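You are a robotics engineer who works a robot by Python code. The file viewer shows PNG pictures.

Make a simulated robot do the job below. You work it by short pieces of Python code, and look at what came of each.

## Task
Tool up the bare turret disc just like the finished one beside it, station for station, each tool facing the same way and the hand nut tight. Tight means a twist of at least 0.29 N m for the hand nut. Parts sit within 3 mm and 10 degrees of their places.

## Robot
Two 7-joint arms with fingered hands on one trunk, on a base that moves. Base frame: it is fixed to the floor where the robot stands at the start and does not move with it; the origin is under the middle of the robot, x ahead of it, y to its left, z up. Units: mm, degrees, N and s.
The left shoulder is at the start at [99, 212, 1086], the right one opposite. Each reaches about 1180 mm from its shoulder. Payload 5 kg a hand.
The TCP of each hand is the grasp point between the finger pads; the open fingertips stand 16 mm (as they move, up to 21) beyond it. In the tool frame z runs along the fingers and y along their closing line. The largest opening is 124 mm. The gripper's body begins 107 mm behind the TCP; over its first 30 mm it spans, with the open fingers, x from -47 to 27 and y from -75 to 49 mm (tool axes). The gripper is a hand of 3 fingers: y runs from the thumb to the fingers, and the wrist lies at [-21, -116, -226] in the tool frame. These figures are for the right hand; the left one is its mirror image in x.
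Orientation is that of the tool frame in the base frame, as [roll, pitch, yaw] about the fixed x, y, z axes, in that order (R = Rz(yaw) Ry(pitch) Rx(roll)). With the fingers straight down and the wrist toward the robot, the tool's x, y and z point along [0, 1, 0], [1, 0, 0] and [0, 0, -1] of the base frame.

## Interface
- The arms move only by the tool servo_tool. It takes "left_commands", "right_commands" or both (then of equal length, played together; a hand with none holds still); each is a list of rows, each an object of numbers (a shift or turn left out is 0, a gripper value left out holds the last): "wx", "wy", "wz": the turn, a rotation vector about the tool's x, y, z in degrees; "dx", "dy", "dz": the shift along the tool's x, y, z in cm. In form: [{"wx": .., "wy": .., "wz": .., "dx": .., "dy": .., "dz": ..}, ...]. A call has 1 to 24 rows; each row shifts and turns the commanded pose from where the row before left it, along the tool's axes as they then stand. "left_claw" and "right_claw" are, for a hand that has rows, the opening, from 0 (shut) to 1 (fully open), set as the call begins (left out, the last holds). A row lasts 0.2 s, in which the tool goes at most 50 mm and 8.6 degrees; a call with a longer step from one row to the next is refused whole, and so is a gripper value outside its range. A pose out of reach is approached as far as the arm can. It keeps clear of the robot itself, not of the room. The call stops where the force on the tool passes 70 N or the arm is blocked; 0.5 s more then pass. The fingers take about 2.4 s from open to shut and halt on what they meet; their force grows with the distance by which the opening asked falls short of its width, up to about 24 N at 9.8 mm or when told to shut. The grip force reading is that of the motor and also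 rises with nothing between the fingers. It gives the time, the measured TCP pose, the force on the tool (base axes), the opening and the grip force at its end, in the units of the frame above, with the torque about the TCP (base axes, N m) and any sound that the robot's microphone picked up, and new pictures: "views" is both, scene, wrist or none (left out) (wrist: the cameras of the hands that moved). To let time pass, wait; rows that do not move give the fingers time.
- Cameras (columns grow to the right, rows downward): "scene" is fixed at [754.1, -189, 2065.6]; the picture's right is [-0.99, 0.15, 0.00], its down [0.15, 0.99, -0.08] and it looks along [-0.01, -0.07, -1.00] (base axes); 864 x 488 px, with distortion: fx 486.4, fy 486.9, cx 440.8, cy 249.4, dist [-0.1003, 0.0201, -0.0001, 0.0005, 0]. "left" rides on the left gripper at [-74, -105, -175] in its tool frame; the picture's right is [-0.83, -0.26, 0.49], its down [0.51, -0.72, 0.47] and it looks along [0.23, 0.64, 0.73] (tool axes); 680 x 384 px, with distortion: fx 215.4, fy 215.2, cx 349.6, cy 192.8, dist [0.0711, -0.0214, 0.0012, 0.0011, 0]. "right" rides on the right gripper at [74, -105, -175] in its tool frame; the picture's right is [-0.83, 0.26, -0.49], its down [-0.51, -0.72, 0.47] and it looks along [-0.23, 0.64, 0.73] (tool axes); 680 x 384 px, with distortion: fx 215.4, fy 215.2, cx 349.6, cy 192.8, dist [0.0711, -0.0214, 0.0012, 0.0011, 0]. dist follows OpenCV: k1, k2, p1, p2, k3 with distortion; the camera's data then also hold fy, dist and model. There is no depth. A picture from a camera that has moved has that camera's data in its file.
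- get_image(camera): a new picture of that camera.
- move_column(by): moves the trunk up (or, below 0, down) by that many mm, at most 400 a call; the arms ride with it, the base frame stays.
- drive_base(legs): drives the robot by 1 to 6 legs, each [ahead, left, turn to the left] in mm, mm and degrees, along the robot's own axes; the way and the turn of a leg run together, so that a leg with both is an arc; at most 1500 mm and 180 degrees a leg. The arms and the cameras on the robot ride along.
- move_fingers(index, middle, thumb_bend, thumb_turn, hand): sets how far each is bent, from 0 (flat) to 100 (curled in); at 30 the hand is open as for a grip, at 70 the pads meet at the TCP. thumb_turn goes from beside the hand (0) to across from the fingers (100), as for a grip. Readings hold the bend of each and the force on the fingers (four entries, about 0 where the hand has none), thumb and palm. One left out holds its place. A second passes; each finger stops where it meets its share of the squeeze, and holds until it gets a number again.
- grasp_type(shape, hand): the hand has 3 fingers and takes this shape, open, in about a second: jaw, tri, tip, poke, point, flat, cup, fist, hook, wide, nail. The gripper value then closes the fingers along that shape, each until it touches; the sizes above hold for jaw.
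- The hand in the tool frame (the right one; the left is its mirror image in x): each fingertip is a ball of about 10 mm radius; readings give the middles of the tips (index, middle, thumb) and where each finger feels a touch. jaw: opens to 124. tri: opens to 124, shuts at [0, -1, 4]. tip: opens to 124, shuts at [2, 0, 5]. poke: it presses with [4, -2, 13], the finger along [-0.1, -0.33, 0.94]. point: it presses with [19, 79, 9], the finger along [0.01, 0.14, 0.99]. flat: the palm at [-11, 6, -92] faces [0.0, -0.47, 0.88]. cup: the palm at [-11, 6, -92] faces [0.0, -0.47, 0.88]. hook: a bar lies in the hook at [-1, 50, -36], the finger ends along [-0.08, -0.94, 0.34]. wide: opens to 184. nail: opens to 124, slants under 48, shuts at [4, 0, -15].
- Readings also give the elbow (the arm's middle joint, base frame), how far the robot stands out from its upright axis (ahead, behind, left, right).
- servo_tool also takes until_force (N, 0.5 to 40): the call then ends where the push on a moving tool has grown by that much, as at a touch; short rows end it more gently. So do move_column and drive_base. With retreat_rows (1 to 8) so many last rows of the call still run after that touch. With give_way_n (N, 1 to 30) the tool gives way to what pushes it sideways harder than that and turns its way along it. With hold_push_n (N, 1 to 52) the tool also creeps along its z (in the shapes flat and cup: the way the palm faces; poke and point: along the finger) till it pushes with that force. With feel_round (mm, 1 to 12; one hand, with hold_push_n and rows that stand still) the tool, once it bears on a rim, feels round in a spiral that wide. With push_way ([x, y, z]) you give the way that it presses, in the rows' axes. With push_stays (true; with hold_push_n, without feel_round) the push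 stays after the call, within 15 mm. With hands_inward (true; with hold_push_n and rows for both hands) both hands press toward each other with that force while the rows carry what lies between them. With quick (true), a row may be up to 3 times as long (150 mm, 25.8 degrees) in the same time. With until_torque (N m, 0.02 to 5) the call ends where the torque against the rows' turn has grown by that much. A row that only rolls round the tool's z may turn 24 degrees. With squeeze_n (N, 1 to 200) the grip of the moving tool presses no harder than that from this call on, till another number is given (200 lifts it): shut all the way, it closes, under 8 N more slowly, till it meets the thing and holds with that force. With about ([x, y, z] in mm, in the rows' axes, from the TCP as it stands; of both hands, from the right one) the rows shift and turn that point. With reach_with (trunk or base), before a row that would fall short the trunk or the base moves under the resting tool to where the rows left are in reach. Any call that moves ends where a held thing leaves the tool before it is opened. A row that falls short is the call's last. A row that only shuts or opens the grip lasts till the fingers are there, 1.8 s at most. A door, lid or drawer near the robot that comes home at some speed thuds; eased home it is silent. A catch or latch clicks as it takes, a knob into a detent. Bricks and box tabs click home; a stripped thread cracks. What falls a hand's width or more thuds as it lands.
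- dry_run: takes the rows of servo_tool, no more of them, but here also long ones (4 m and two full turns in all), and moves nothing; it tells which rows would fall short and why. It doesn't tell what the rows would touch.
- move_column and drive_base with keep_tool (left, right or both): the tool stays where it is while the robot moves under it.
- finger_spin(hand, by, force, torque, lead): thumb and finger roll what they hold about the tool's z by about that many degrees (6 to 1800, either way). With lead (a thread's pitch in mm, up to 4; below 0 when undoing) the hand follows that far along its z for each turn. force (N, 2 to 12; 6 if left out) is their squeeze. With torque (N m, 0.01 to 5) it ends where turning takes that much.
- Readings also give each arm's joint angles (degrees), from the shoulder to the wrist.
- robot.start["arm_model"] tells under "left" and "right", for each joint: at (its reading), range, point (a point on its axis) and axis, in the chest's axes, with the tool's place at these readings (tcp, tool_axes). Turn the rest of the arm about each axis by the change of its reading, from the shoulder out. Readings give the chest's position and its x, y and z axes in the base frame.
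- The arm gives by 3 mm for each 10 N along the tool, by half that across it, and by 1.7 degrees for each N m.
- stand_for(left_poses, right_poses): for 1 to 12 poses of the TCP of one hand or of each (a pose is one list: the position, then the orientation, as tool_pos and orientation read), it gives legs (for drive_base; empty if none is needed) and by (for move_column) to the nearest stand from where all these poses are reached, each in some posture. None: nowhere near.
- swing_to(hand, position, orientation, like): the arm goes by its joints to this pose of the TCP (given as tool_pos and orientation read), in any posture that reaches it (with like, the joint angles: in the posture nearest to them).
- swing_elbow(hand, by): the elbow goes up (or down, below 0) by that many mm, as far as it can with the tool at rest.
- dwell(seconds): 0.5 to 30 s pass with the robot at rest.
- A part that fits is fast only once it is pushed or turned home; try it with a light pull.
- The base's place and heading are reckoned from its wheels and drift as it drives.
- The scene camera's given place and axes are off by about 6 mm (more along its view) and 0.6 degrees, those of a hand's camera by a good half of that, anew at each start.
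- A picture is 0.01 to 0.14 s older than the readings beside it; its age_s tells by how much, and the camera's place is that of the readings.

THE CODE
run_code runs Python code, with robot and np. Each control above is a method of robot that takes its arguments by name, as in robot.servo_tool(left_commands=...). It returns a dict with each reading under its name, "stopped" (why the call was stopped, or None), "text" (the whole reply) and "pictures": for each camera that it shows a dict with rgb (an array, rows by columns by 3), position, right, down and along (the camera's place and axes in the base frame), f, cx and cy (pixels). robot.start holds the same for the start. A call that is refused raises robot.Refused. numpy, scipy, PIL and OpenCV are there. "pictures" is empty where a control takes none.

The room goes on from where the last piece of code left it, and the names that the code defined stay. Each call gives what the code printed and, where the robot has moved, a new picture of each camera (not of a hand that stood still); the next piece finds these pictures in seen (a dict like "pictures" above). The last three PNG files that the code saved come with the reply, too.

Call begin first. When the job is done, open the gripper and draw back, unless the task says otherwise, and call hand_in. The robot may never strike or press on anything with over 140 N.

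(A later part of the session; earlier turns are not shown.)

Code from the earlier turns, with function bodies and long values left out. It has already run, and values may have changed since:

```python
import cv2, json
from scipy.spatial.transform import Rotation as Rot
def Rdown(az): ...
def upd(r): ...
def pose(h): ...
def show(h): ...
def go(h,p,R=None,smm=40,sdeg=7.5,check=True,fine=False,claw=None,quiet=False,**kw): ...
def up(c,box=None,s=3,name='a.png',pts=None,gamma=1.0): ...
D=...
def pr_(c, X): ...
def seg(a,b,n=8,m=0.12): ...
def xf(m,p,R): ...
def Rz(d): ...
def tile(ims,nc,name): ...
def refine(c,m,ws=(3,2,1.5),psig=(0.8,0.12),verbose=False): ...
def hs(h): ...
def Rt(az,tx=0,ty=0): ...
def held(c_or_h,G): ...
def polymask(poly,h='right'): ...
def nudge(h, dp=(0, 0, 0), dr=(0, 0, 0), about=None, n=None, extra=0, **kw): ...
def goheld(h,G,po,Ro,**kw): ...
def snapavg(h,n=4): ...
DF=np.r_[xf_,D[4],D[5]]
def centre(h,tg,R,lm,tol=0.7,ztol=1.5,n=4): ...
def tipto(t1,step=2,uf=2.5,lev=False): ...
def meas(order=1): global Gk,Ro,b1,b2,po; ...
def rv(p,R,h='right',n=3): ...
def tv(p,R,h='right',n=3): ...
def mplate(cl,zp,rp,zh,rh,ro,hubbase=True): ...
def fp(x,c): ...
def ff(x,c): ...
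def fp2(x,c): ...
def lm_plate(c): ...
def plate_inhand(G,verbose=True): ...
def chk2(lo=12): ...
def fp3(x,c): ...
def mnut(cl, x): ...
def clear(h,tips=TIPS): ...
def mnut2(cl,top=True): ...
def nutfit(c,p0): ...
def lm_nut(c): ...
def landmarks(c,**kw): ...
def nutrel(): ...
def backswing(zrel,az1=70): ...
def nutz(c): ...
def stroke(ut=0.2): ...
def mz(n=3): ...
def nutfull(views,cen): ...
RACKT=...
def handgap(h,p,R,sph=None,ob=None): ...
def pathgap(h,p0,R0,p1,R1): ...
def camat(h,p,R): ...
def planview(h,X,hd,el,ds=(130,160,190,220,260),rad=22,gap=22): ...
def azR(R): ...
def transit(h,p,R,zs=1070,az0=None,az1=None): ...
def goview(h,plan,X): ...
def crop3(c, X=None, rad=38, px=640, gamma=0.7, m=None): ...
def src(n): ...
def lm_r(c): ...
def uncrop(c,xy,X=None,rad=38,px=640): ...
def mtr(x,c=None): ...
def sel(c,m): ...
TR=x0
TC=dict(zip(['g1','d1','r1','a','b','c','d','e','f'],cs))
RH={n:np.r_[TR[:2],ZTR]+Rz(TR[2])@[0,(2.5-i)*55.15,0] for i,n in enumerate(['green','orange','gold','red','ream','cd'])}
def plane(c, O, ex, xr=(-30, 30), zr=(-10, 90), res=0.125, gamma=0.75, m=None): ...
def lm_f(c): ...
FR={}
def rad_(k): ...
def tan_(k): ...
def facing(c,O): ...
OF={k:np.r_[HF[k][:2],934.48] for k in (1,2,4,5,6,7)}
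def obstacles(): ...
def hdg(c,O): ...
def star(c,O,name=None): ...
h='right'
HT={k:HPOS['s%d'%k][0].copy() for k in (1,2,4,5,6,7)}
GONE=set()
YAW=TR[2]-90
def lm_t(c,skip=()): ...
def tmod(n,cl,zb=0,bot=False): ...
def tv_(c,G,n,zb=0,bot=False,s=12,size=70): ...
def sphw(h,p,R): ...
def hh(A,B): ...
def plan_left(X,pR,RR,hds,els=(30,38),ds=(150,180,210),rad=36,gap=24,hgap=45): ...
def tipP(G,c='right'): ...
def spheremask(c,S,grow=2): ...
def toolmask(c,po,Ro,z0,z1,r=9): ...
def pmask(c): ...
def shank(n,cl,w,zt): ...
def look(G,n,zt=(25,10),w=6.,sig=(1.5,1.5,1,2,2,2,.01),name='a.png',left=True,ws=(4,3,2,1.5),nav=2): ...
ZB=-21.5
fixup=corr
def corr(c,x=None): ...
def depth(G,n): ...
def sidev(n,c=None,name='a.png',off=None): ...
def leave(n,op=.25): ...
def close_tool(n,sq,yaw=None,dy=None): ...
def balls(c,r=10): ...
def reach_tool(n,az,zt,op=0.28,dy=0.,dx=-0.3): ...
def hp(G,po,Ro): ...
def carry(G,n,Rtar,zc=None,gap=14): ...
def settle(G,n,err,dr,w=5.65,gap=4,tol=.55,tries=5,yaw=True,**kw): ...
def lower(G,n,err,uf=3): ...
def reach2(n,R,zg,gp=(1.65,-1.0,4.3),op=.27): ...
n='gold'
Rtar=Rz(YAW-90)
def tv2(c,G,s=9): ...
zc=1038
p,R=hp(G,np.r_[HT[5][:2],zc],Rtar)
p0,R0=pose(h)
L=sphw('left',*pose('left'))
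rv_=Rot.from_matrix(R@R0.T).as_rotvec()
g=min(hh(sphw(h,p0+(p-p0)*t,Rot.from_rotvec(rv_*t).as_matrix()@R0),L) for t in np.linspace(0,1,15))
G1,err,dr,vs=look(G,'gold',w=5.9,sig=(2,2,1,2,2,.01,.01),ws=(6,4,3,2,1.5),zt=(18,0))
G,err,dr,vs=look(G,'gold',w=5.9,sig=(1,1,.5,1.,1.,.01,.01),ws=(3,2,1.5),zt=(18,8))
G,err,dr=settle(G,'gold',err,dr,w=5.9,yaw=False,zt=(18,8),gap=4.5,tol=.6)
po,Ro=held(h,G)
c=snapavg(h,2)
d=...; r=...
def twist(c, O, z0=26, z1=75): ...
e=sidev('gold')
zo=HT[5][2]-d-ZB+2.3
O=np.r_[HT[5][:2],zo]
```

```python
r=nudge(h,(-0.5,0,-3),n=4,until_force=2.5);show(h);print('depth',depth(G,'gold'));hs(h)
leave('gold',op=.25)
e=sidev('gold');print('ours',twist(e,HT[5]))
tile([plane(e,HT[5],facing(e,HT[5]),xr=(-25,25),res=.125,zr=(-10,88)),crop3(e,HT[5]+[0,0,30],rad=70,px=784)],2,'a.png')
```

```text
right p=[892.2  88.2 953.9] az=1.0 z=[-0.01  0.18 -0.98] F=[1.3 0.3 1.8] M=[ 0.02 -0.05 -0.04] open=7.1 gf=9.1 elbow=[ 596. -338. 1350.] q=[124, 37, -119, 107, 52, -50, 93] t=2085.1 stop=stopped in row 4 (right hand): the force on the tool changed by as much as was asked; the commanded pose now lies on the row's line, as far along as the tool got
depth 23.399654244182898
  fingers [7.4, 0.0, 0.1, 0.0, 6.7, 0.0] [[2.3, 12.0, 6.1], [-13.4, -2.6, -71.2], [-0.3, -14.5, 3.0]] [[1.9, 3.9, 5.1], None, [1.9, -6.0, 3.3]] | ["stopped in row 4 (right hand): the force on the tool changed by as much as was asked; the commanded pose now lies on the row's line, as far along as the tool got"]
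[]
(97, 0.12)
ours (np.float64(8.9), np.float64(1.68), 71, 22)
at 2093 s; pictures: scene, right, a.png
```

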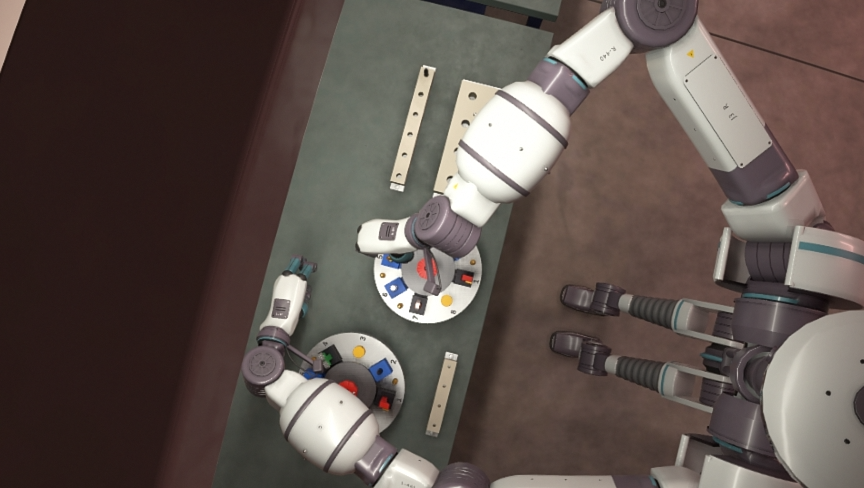

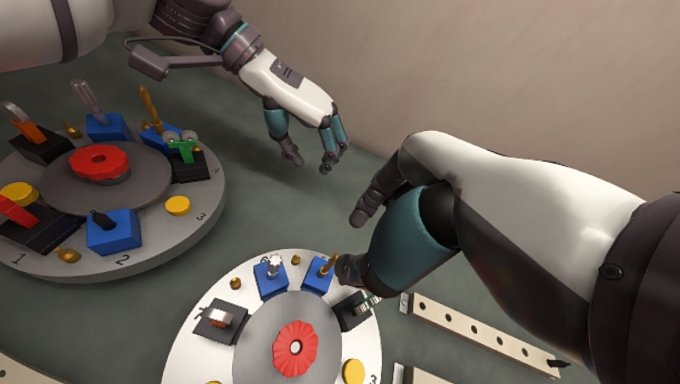

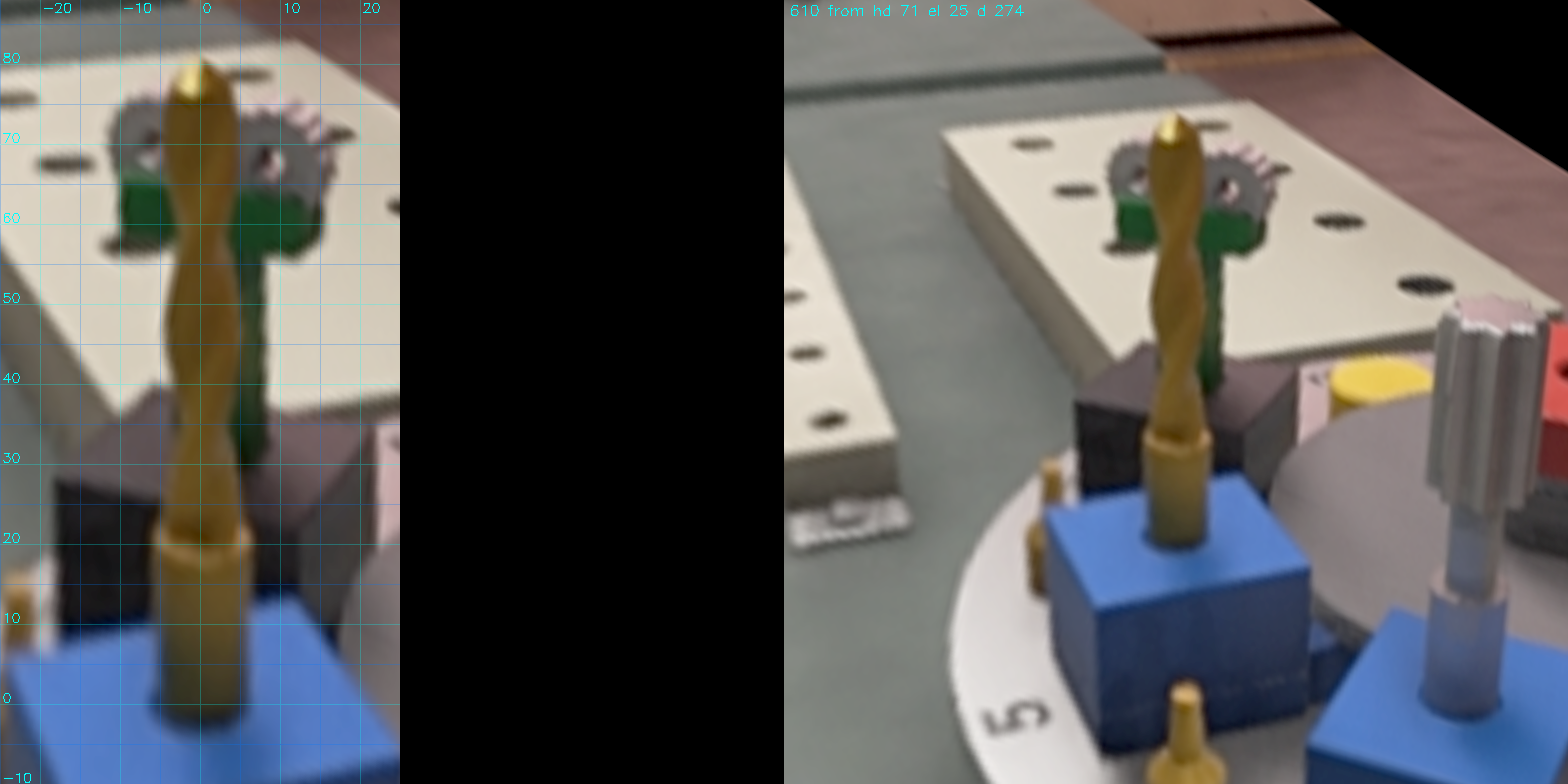

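```python
p,R=pose(h);go(h,np.r_[p[:2],1085],R,smm=20,quiet=True)
go(h,(930,-200,1085),Rdown(45),smm=25,quiet=True)
X=HT[2]+[0,0,16];pl=plan_left(X,HT[2]+[0,0,48],Rdown(46),(78,88,135,145),els=(25,33),ds=(200,240,280,320),hgap=60,gap=28)
for o in pl[:8]:
    R=Rt(*o[1:4]);print(o[1:4],o[4].round(0),o[5:],'wrist',(o[4]+R@[21,-116,-226]).round(),'gap',hh(sphw('left',o[4],R),sphw('right',HT[2]+[0,0,48],Rdown(46))).round())
e=reach2('cd',Rdown(TR[2]+90),17.5)
tile([tv_(e,(e['pose'][1].T@(RH['cd']-e['pose'][0]),e['pose'][1].T@Rz(YAW)),'cd',s=10,size=90)],1,'a.png')
```

```text
(-50, -10, 0) [894. 241. 971.] (34, 320, 88, 33) wrist [ 811.  372. 1174.] gap 140.0
(-60, -20, 0) [945. 211. 958.] (31, 320, 78, 25) wrist [ 870.  383. 1130.] gap 156.0
(-70, -30, 0) [933. 169. 987.] (40, 320, 78, 25) wrist [ 880.  377. 1125.] gap 120.0
(-70, -20, 15) [948. 150. 999.] (36, 280, 78, 33) wrist [ 854.  314. 1170.] gap 98.0
(-60, -40, 0) [ 912.  187. 1019.] (39, 320, 88, 25) wrist [ 814.  401. 1118.] gap 117.0
(-60, -20, 15) [ 925.  217. 1021.] (56, 320, 88, 33) wrist [ 804.  363. 1192.] gap 123.0
(-50, -40, -15) [ 909.  191. 1006.] (37, 320, 88, 25) wrist [ 810.  409. 1094.] gap 127.0
  err [-3.06  1.67 -0.98] (231, 0.17)
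  err [-1.15  0.28 -0.88] (225, 0.18)
  err [ 1.74  0.24 -1.6 ] (195, 0.15)
  err [-0.25 -0.33 -0.55] (199, 0.15)
right p=[ 939.5 -392.1  888.6] az=90.3 z=[ 0.  0. -1.] F=[ 0.8 -0.2  0.8] M=[ 0.01  0.02 -0.02] open=35.2 gf=0.1 elbow=[ 544. -409. 1222.] q=[104, 48, -99, 39, 136, -83, -106] t=2106.7 stop=None
  fingers [0.1, 0.1, 0.0, 0.1, 0.1, 0.1] [[2.0, 26.0, 5.1], [-12.8, -4.7, -56.6], [0.7, -27.5, 2.9]] [[1.9, 3.9, 5.1], None, [1.9, -6.0, 3.3]] | []
at 2107 s; pictures: scene, right, a.png
```

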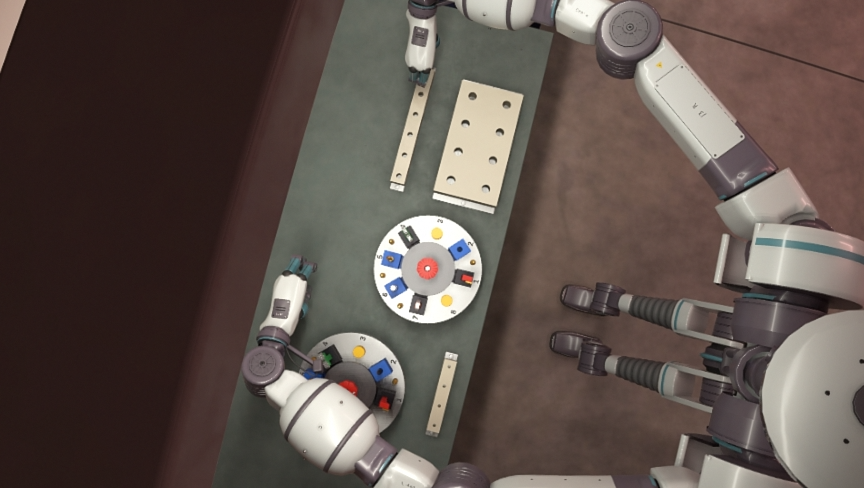

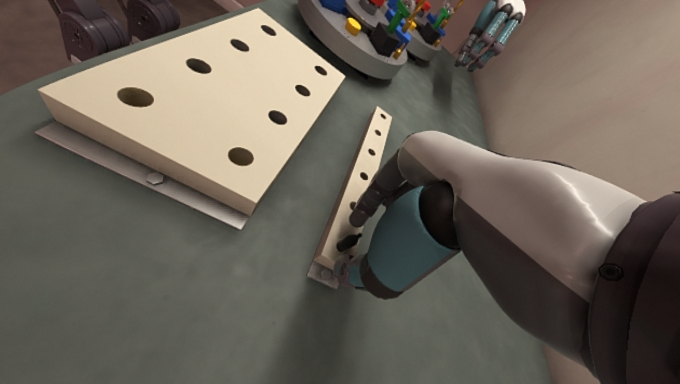

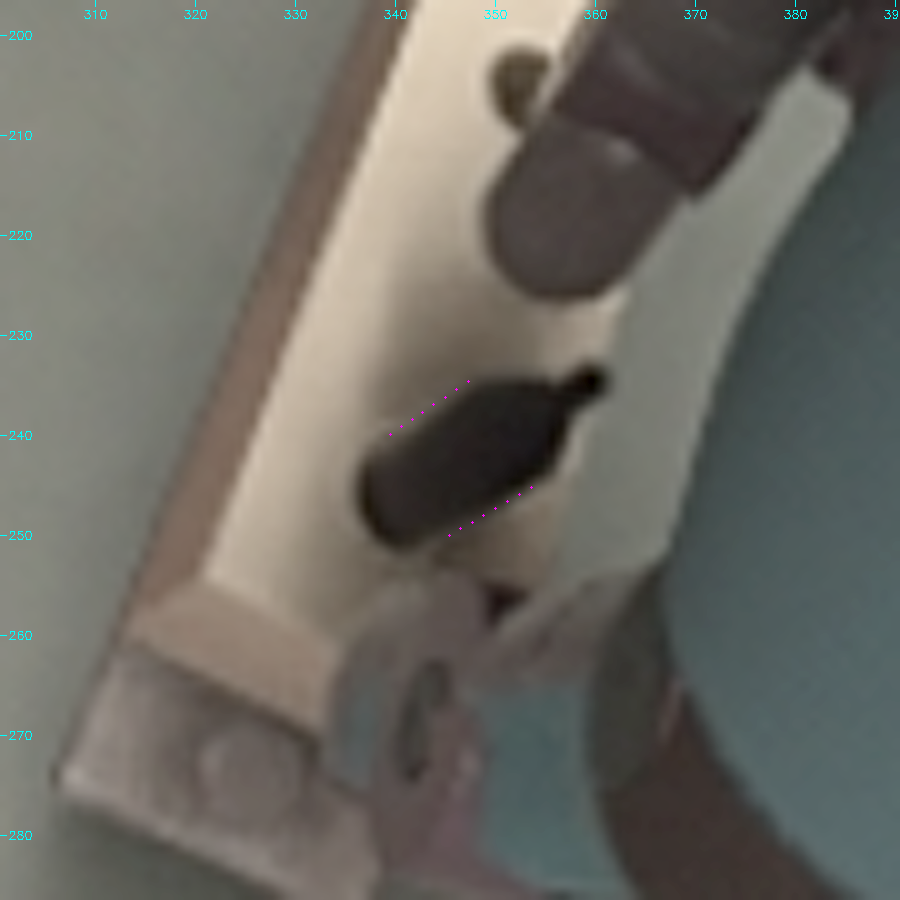

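```python
o=pl[5];transit('left',o[4],Rt(*o[1:4]),zs=1085);show('left');clear('left')
e=centre(h,RH['cd']+[0,0,17.5]-Rdown(TR[2]+90)@[1.65,-1.0,4.3],Rdown(TR[2]+90),lm_t,tol=.55,ztol=.8,n=4)
G,e0=close_tool('cd',9)
upd(robot.dwell(seconds=1.5));hs(h)
r=nudge(h,(0,0,16.5),n=6,until_force=5);show(h);hs(h)
c1=snapavg(h,3)
upd(robot.dwell(seconds=12));hs(h)
show(h);c2=snapavg(h,3)
tile([tv_(e0,G,'cd',s=9),tv_(c1,G,'cd',-16,s=9),tv_(c2,G,'cd',-16,s=9)],3,'a.png')
```

```text
left p=[ 923.3  216.1 1019.8] az=-62.9 z=[ 0.39 -0.17 -0.91] F=[-0.8 -0.3 -0.9] M=[0.01 0.04 0.01] open=29.6 gf=0.0 elbow=[ 527.  673. 1348.] q=[124, 46, -118, 103, 72, -11, 7] t=2109.0 stop=None
   clear: forearm 209.0 hand 175.0 cam 189.0
  err [-0.14 -0.63 -0.81] (198, 0.15)
  err [-0.17 -0.04  0.32] (199, 0.14)
right p=[ 939.9 -393.   887.5] az=90.3 z=[ 0.    0.01 -1.  ] F=[-0.4  0.4 -1.1] M=[-0.02  0.02  0.03] open=8.5 gf=9.0 elbow=[ 544. -404. 1224.] q=[102, 47, -99, 38, 136, -83, -107] t=2113.4 stop=None
  fingers [7.8, 0.0, 0.1, 0.0, 7.6, 0.0] [[2.8, 12.6, 5.0], [-12.6, -3.8, -70.0], [0.0, -15.0, 3.2]] [[3.0, 5.6, 5.1], None, [1.9, -6.0, 3.7]] | []
refine d [ 1.23 -0.17  0.26  0.03  0.1  -0.05] sd [0.16 0.22 0.28 0.06 0.07 0.05] (198, 0.15)
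G [ 1.85 -0.99 21.4 ]
  fingers [7.4, 0.0, 0.0, 0.0, 7.5, 0.1] [[2.8, 12.6, 5.0], [-13.2, -3.7, -71.8], [0.0, -15.0, 3.2]] [[2.8, 4.8, 5.2], None, [1.7, -7.3, 3.5]] | []
right p=[ 939.2 -394.9  903.7] az=90.3 z=[ 0.  0. -1.] F=[ 1.1  0.  -0.5] M=[ 0.03 -0.02  0.  ] open=7.0 gf=8.9 elbow=[ 541. -411. 1233.] q=[104, 48, -99, 39, 135, -84, -106] t=2117.0 stop=None
  fingers [7.5, 0.1, 0.1, 0.0, 7.2, 0.0] [[2.8, 12.6, 5.0], [-13.2, -3.7, -71.8], [-0.5, -15.4, 3.5]] [[2.9, 5.1, 5.0], None, [2.6, -6.5, 4.0]] | []
  fingers [7.9, 0.1, 0.0, 0.0, 7.8, 0.1] [[2.8, 12.6, 5.0], [-13.2, -3.7, -71.8], [1.0, -15.1, 2.7]] [[2.1, 5.2, 4.7], None, [1.7, -6.0, 3.5]] | []
right p=[ 939.5 -394.7  903.6] az=90.3 z=[ 0.    0.01 -1.  ] F=[-0.9 -0.3 -0.9] M=[-0.01 -0.04 -0.01] open=7.4 gf=8.8 elbow=[ 541. -411. 1233.] q=[104, 48, -99, 39, 135, -84, -106] t=2129.5 stop=None
at 2130 s; pictures: scene, right, left, a.png
```

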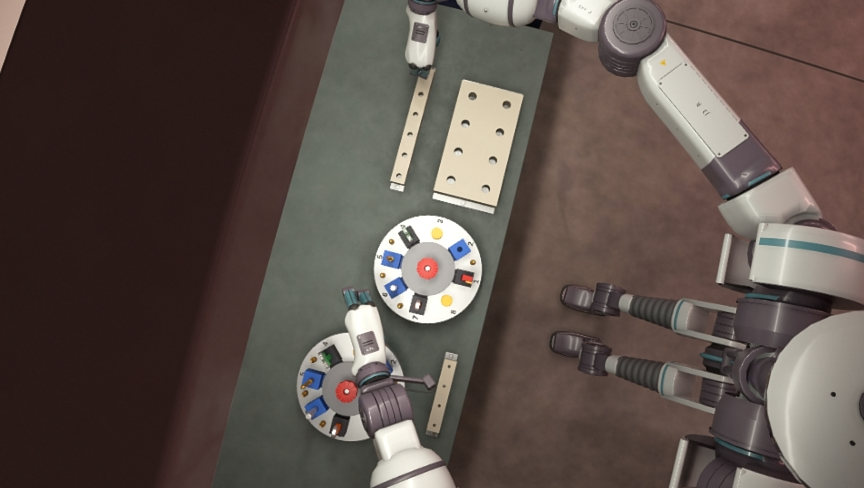

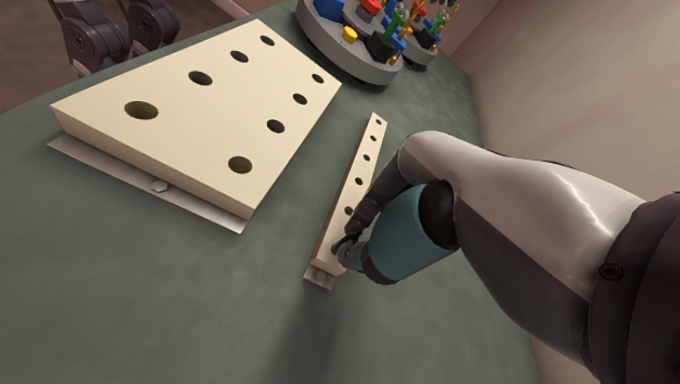

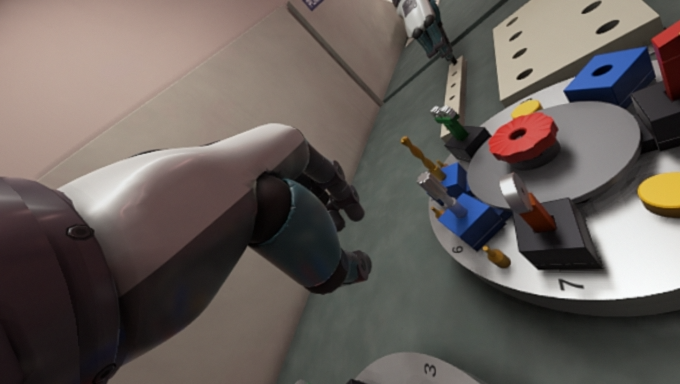

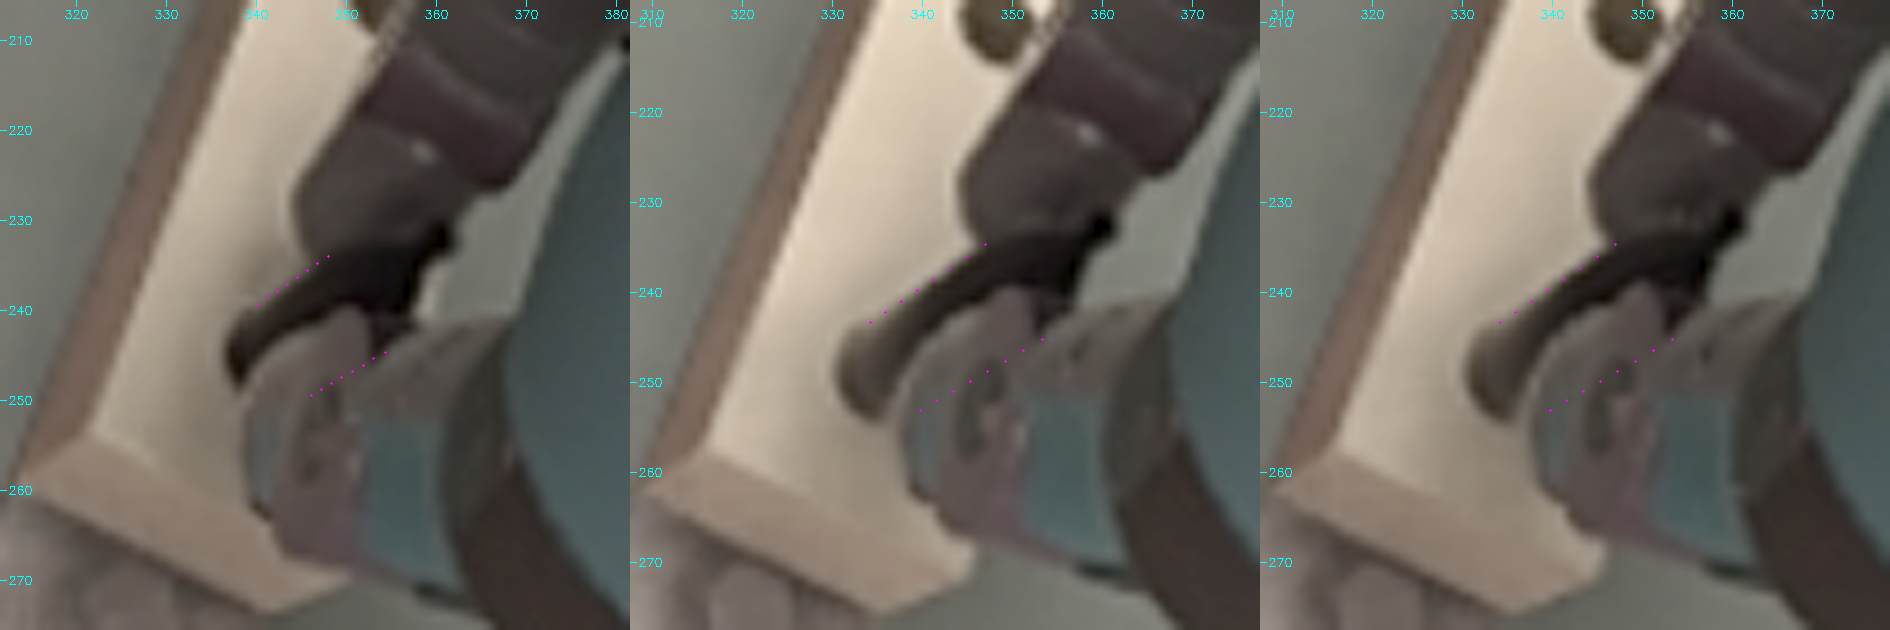

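```python
Rtar=Rz(YAW-45)
print('room at place',[round(handgap(h,*hp(G,HT[2]+[0,0,z],Rtar)),1) for z in(-2.2,20,40)])
carry(G,'cd',Rtar,zc=1005)
G1,err,dr,vs=look(G,'cd',w=5.9,sig=(2,2,1,2,2,.01,.01),ws=(6,4,3,2,1.5),zt=(18,5))
```

```text
room at place [np.float64(-0.4), np.float64(17.9), np.float64(18.3)]
  fingers [7.9, 0.1, 0.0, 0.0, 8.0, 0.0] [[2.8, 12.6, 5.0], [-13.2, -3.7, -71.8], [1.0, -15.1, 2.7]] [[3.4, 4.8, 5.2], None, [1.9, -6.1, 4.0]] | []
  fingers [7.9, 0.1, 0.0, 0.0, 7.9, 0.0] [[2.8, 12.6, 5.0], [-13.2, -3.7, -71.8], [1.0, -15.1, 2.7]] [[2.6, 5.0, 5.2], None, [1.8, -6.2, 4.3]] | []
gap to left hand 115.54489920521999 room 33.695558751518014
right p=[740.3  25.7 992.3] az=45.0 z=[ 0.01  0.01 -1.  ] F=[-0.2  0.  -1.6] M=[ 0.   -0.01 -0.01] open=7.4 gf=9.2 elbow=[ 494. -458. 1337.] q=[128, 56, -116, 126, 66, -42, 37] t=2141.8 stop=None
  fingers [7.7, 0.0, 0.0, 0.0, 7.9, 0.0] [[2.8, 12.6, 5.0], [-13.2, -3.7, -71.8], [1.0, -15.1, 2.7]] [[2.8, 5.3, 4.9], None, [2.1, -5.7, 4.5]] | []
fit [-1.38 -0.93  1.21 -1.73  0.7   0.   -0.  ] sd [0.25 0.34 0.29 0.96 1.04 0.01 0.01] n 41 med|r| 0.18
  q [(110, 0.16), (204, 0.22)] hole-tip [  2.42   0.32 -15.49] rot [ 1.38 -0.52  0.3 ] G [ 2.44 -1.96 20.19]
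at 2143 s; pictures: scene, right, a.png
```

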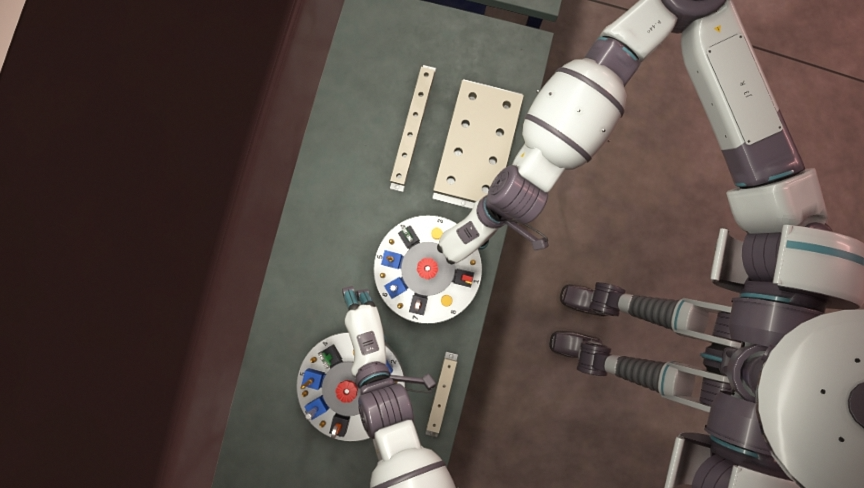

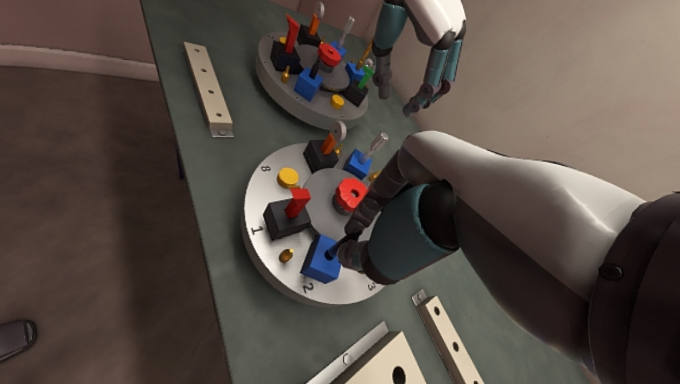

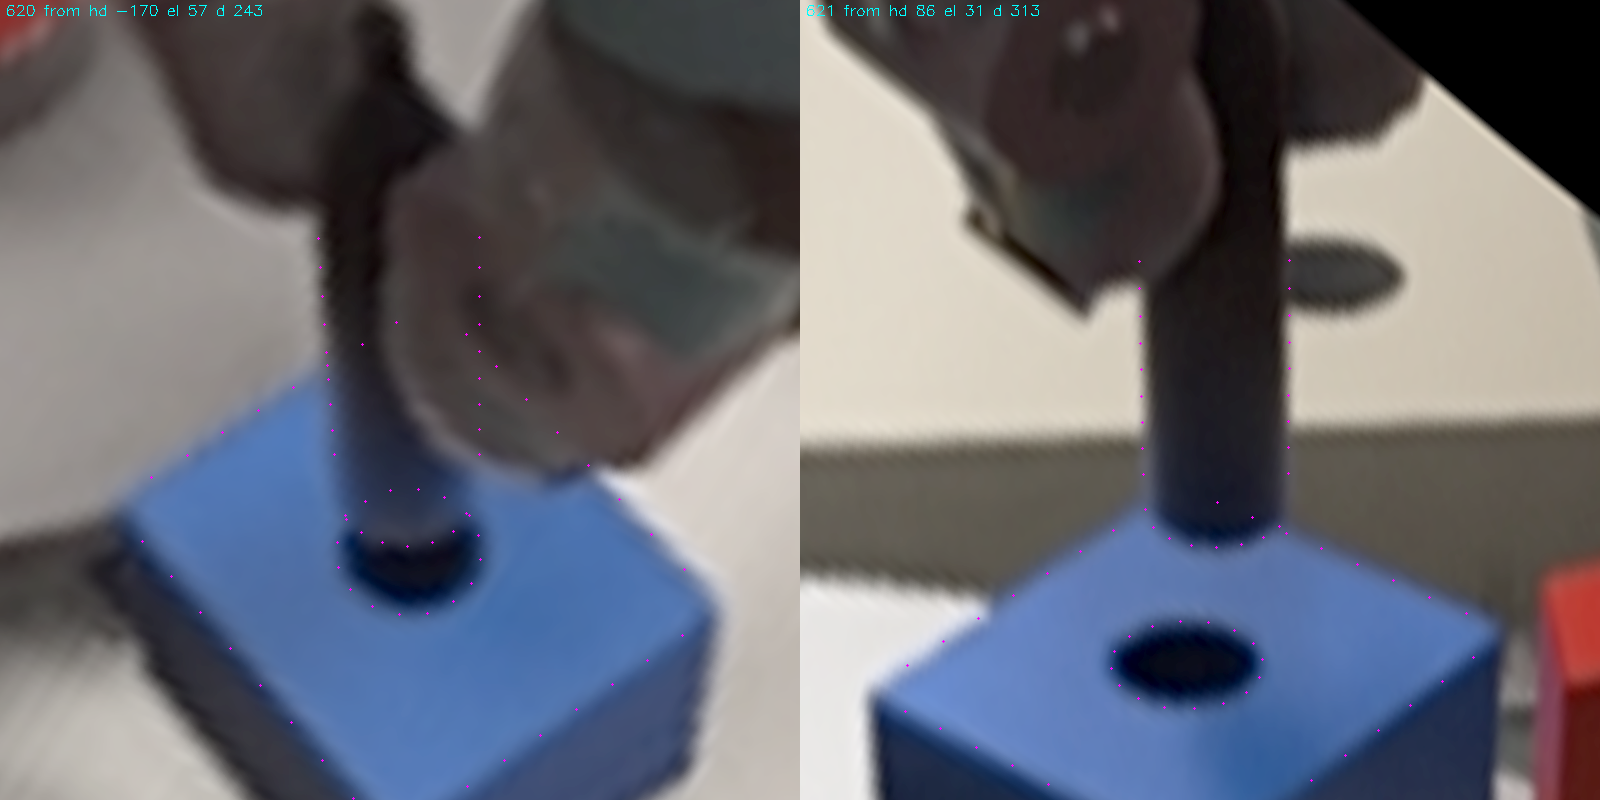

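```python
G=G1;fixup(G,err,dr*[1,1,0],8,g=.9,gr=.7)
G,err,dr,vs=look(G,'cd',w=5.8,sig=(1,1,.4,1.,1.,.01,.01),ws=(3,2,1.5),zt=(18,0))
G,err,dr=settle(G,'cd',err,dr,w=5.8,yaw=False,zt=(18,0),gap=4.5,tol=.55);hs(h)
if np.linalg.norm(err[:2])<.9:
    nudge(h,(err[0]*.8,err[1]*.8,-2),n=2,until_force=2.5)
    r=nudge(h,(0,0,-10),n=10,until_force=2.5);show(h);d=depth(G,'cd');print('depth',d);hs(h)
e=sidev('cd');c=snapavg(h,2);tile([crop3(e,HT[2]+[0,0,15],rad=35,px=700),crop3(c,HT[2]+[0,0,15],rad=35,px=700)],2,'b.png')
```

```text
fit [ 0.11  0.13  0.03 -0.26  0.29 -0.   -0.  ] sd [0.18 0.3  0.32 0.72 0.7  0.01 0.01] n 37 med|r| 0.21
  q [(102, 0.17), (196, 0.23)] hole-tip [ 0.7  -0.1  -7.62] rot [ 0.72 -0.5   0.29] G [ 2.44 -1.65 20.17]
fit [-0.24 -0.05 -0.02 -0.02  0.1  -0.   -0.  ] sd [0.14 0.3  0.15 0.65 0.64 0.01 0.01] n 31 med|r| 0.17
  q [(104, 0.14), (186, 0.22)] hole-tip [ 0.02 -0.17 -3.75] rot [ 0.13 -0.17  0.23] G [ 2.56 -1.82 20.18]
  fingers [7.7, 0.0, 0.0, 0.1, 7.9, 0.0] [[2.8, 12.6, 5.0], [-13.2, -3.7, -71.8], [1.0, -15.1, 2.7]] [[3.9, 5.0, 4.6], None, [1.5, -5.9, 4.1]] | []
right p=[743.8  24.  968.7] az=45.1 z=[ 0.02  0.03 -1.  ] F=[ 0.3  1.6 -0.6] M=[-0.04 -0.02 -0.01] open=7.4 gf=9.0 elbow=[ 492. -463. 1320.] q=[124, 57, -116, 126, 62, -39, 38] t=2150.5 stop=None
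depth 7.480502042424632
  fingers [7.8, 0.0, 0.0, 0.0, 7.9, 0.1] [[2.8, 12.6, 5.0], [-13.2, -3.7, -71.8], [1.0, -15.1, 2.7]] [[3.4, 5.6, 5.7], None, [1.7, -6.1, 4.3]] | []
(181, 0.21)
at 2152 s; pictures: scene, right, a.png, b.png
```

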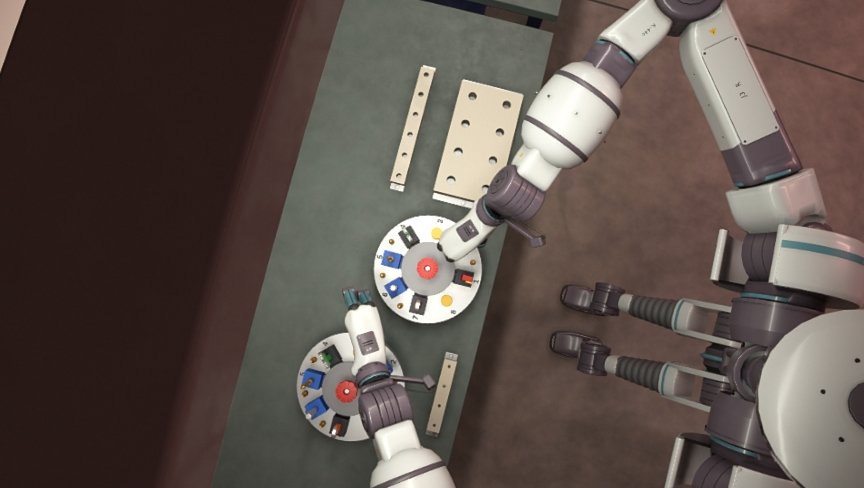

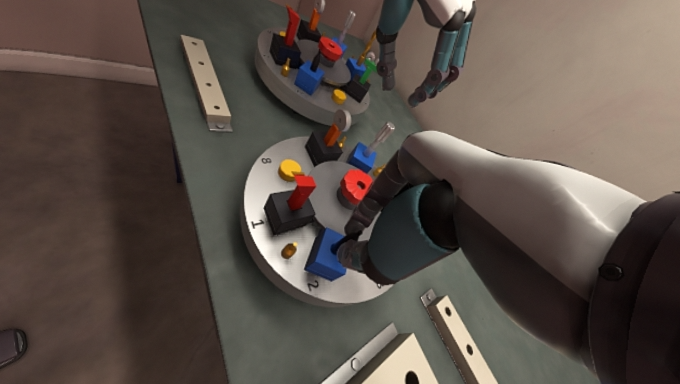

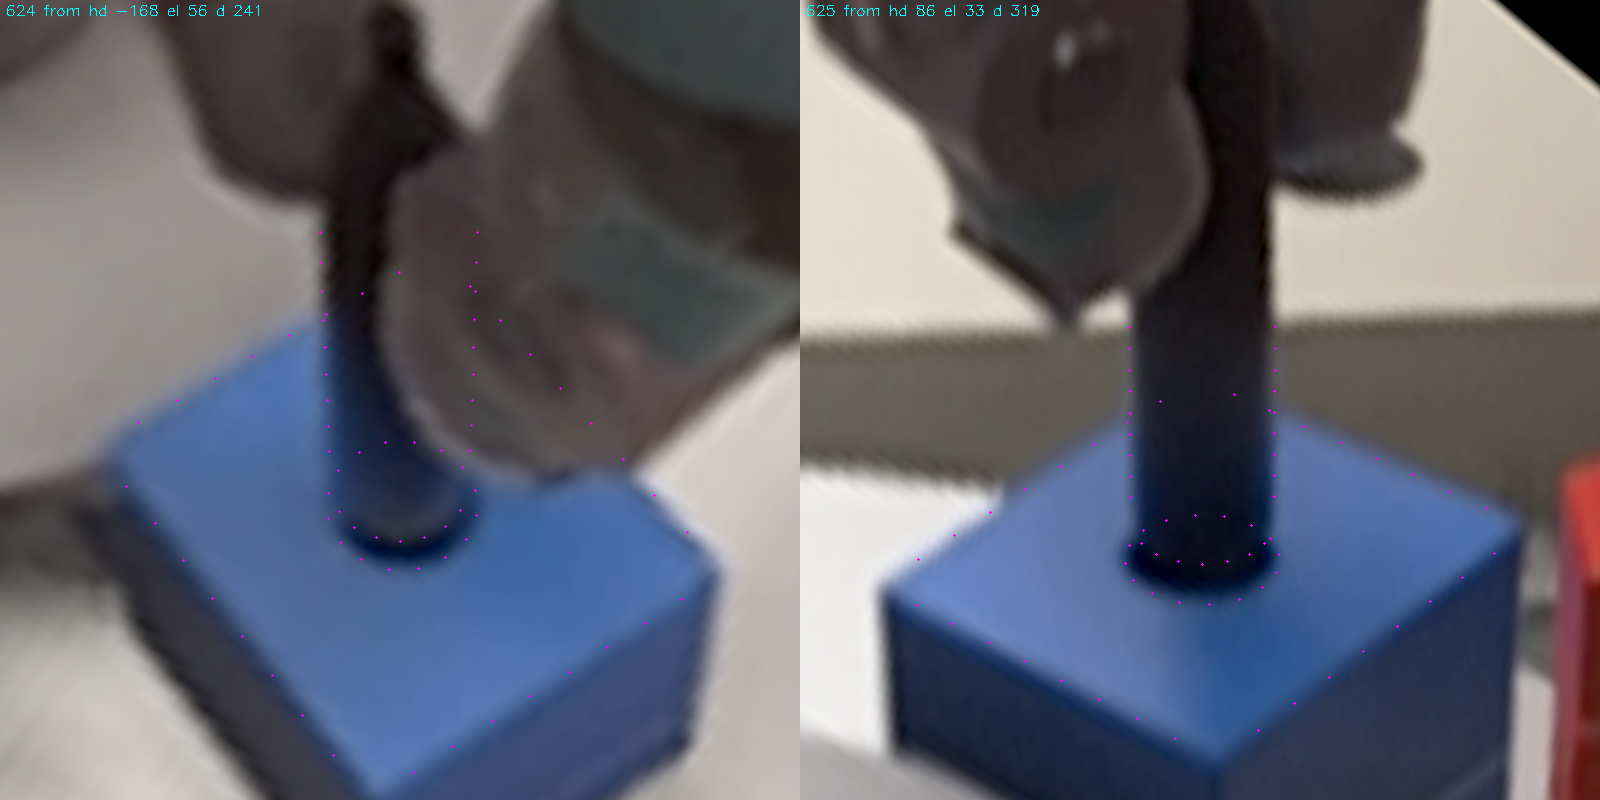

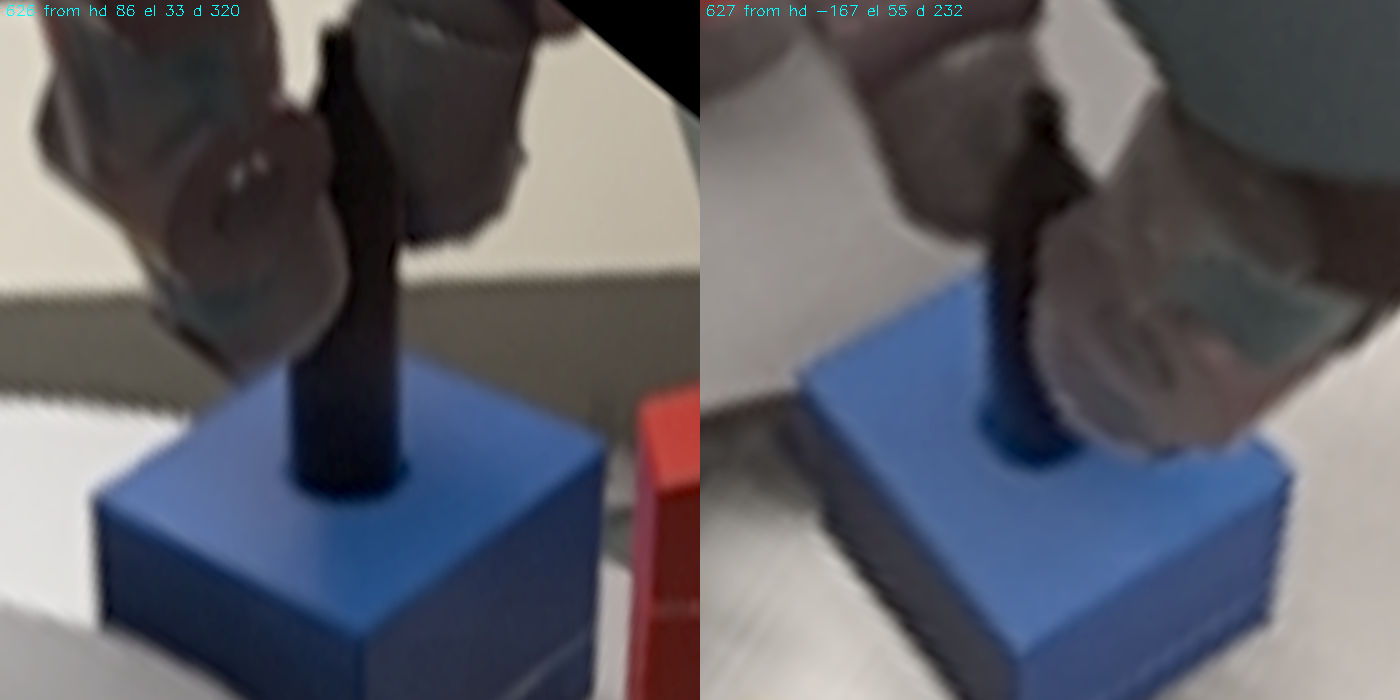

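```python
r=nudge(h,(-0.8,0.4,-(24.5-d)),n=15,until_force=2.5);show(h);d=depth(G,'cd');print('depth',d);hs(h)
if d>20.5:leave('cd',op=.22)
p,R=pose(h);e=sidev('cd')
tile([plane(e,HT[2],facing(e,HT[2]),res=.1,zr=(-10,50)),plane(FR[6],OF[2],facing(FR[6],OF[2]),res=.1,zr=(-10,50))],2,'a.png')
```

```text
right p=[743.9  23.5 952.4] az=45.0 z=[ 0.02  0.04 -1.  ] F=[0.8 0.5 0.5] M=[ 0.02 -0.02  0.01] open=7.5 gf=8.3 elbow=[ 493. -460. 1310.] q=[122, 57, -116, 125, 60, -38, 39] t=2154.8 stop=None
depth 23.782622289752908
  fingers [8.1, 0.0, 0.0, 0.1, 7.4, 0.1] [[3.1, 12.8, 4.8], [-13.2, -3.7, -71.8], [0.8, -14.0, 3.0]] [[3.1, 6.0, 4.7], None, [2.0, -6.1, 4.0]] | []
[]
(197, 0.22)
at 2161 s; pictures: scene, right, a.png
```

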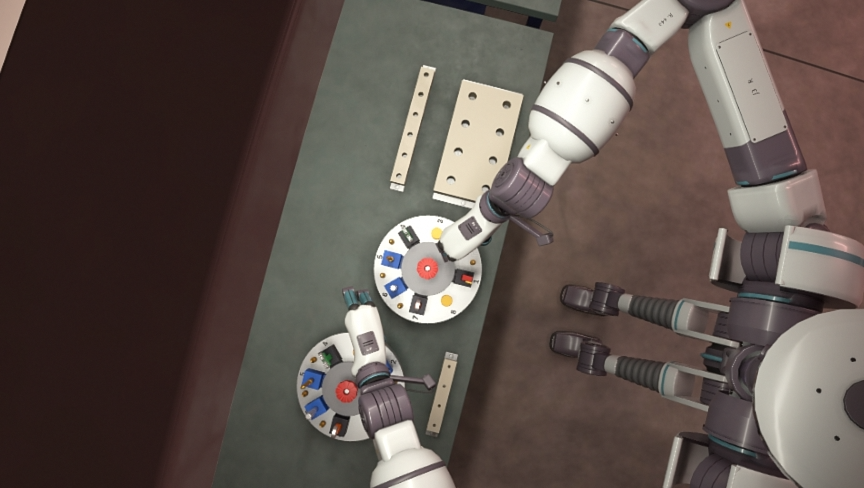

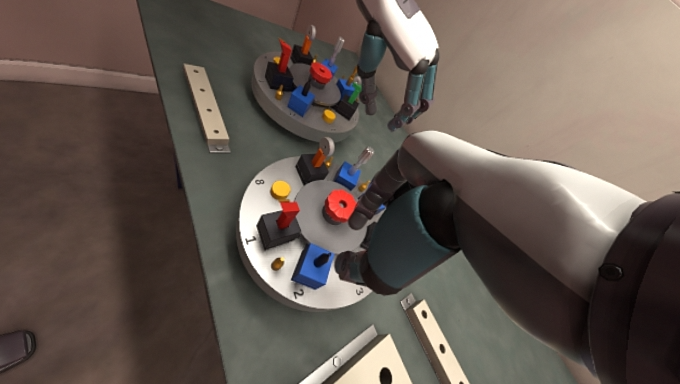

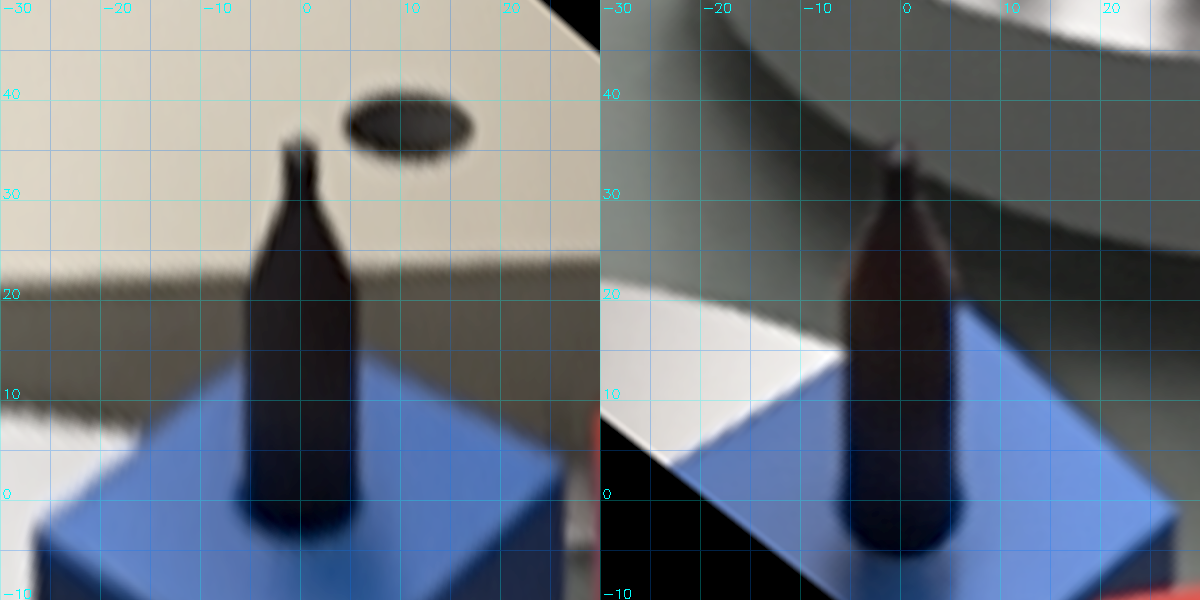

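```python
p,R=pose(h);go(h,np.r_[p[:2],1085],R,smm=20,quiet=True)
transit(h,(800,-330,1100),Rt(45,-10),zs=1100);show(h)
off=np.r_[DF[:2]-D[:2],0];CV={}
pA,RA=np.array([923,216,1035.]),Rt(-60,-20,15);pB,RB=np.array([930,170,1075.]),Rt(10,-15,0)
for key,p,R in [('oA',pA,RA),('oB',pB,RB),('fB',pB+off,RB),('fA',pA+off,RA)]:
    transit('left',p,R,zs=1095);clear('left');c=snapavg('left',3)
    CV[key]=refine(c,landmarks(c) if key[0]=='o' else lm_f(c),verbose=True)
Xo=np.r_[D[:2],935];Xf=np.r_[DF[:2],935]
tile([crop3(CV[k],Xo if k[0]=='o' else Xf,rad=150,px=900) for k in('oA','fA','oB','fB')],2,'a.png')
```

```text
right p=[ 799.  -329.6 1100.4] az=45.2 z=[ 0.12  0.12 -0.98] F=[ 0.3 -0.2  0.3] M=[0.01 0.03 0.  ] open=25.5 gf=0.1 elbow=[ 275. -558. 1296.] q=[126, 86, -103, 103, 117, -50, -36] t=2165.3 stop=None
   clear: forearm 223.0 hand 184.0 cam 201.0
refine d [-1.27 -0.24 -0.37  0.11 -0.13 -0.07] sd [0.22 0.18 0.29 0.07 0.07 0.06] (283, 0.22)
   clear: forearm 307.0 hand 264.0 cam 373.0
refine d [ 1.07  0.5  -0.18  0.02 -0.03  0.18] sd [0.28 0.26 0.33 0.1  0.1  0.07] (161, 0.24)
   clear: forearm 274.0 hand 167.0 cam 222.0
refine d [ 0.65 -0.23  0.4   0.   -0.02  0.01] sd [0.28 0.26 0.32 0.1  0.1  0.06] (163, 0.15)
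   clear: forearm 277.0 hand 150.0 cam 190.0
refine d [-1.   -1.17 -0.54  0.04 -0.17 -0.04] sd [0.22 0.18 0.29 0.07 0.07 0.05] (296, 0.25)
at 2176 s; pictures: scene, right, left, a.png
```

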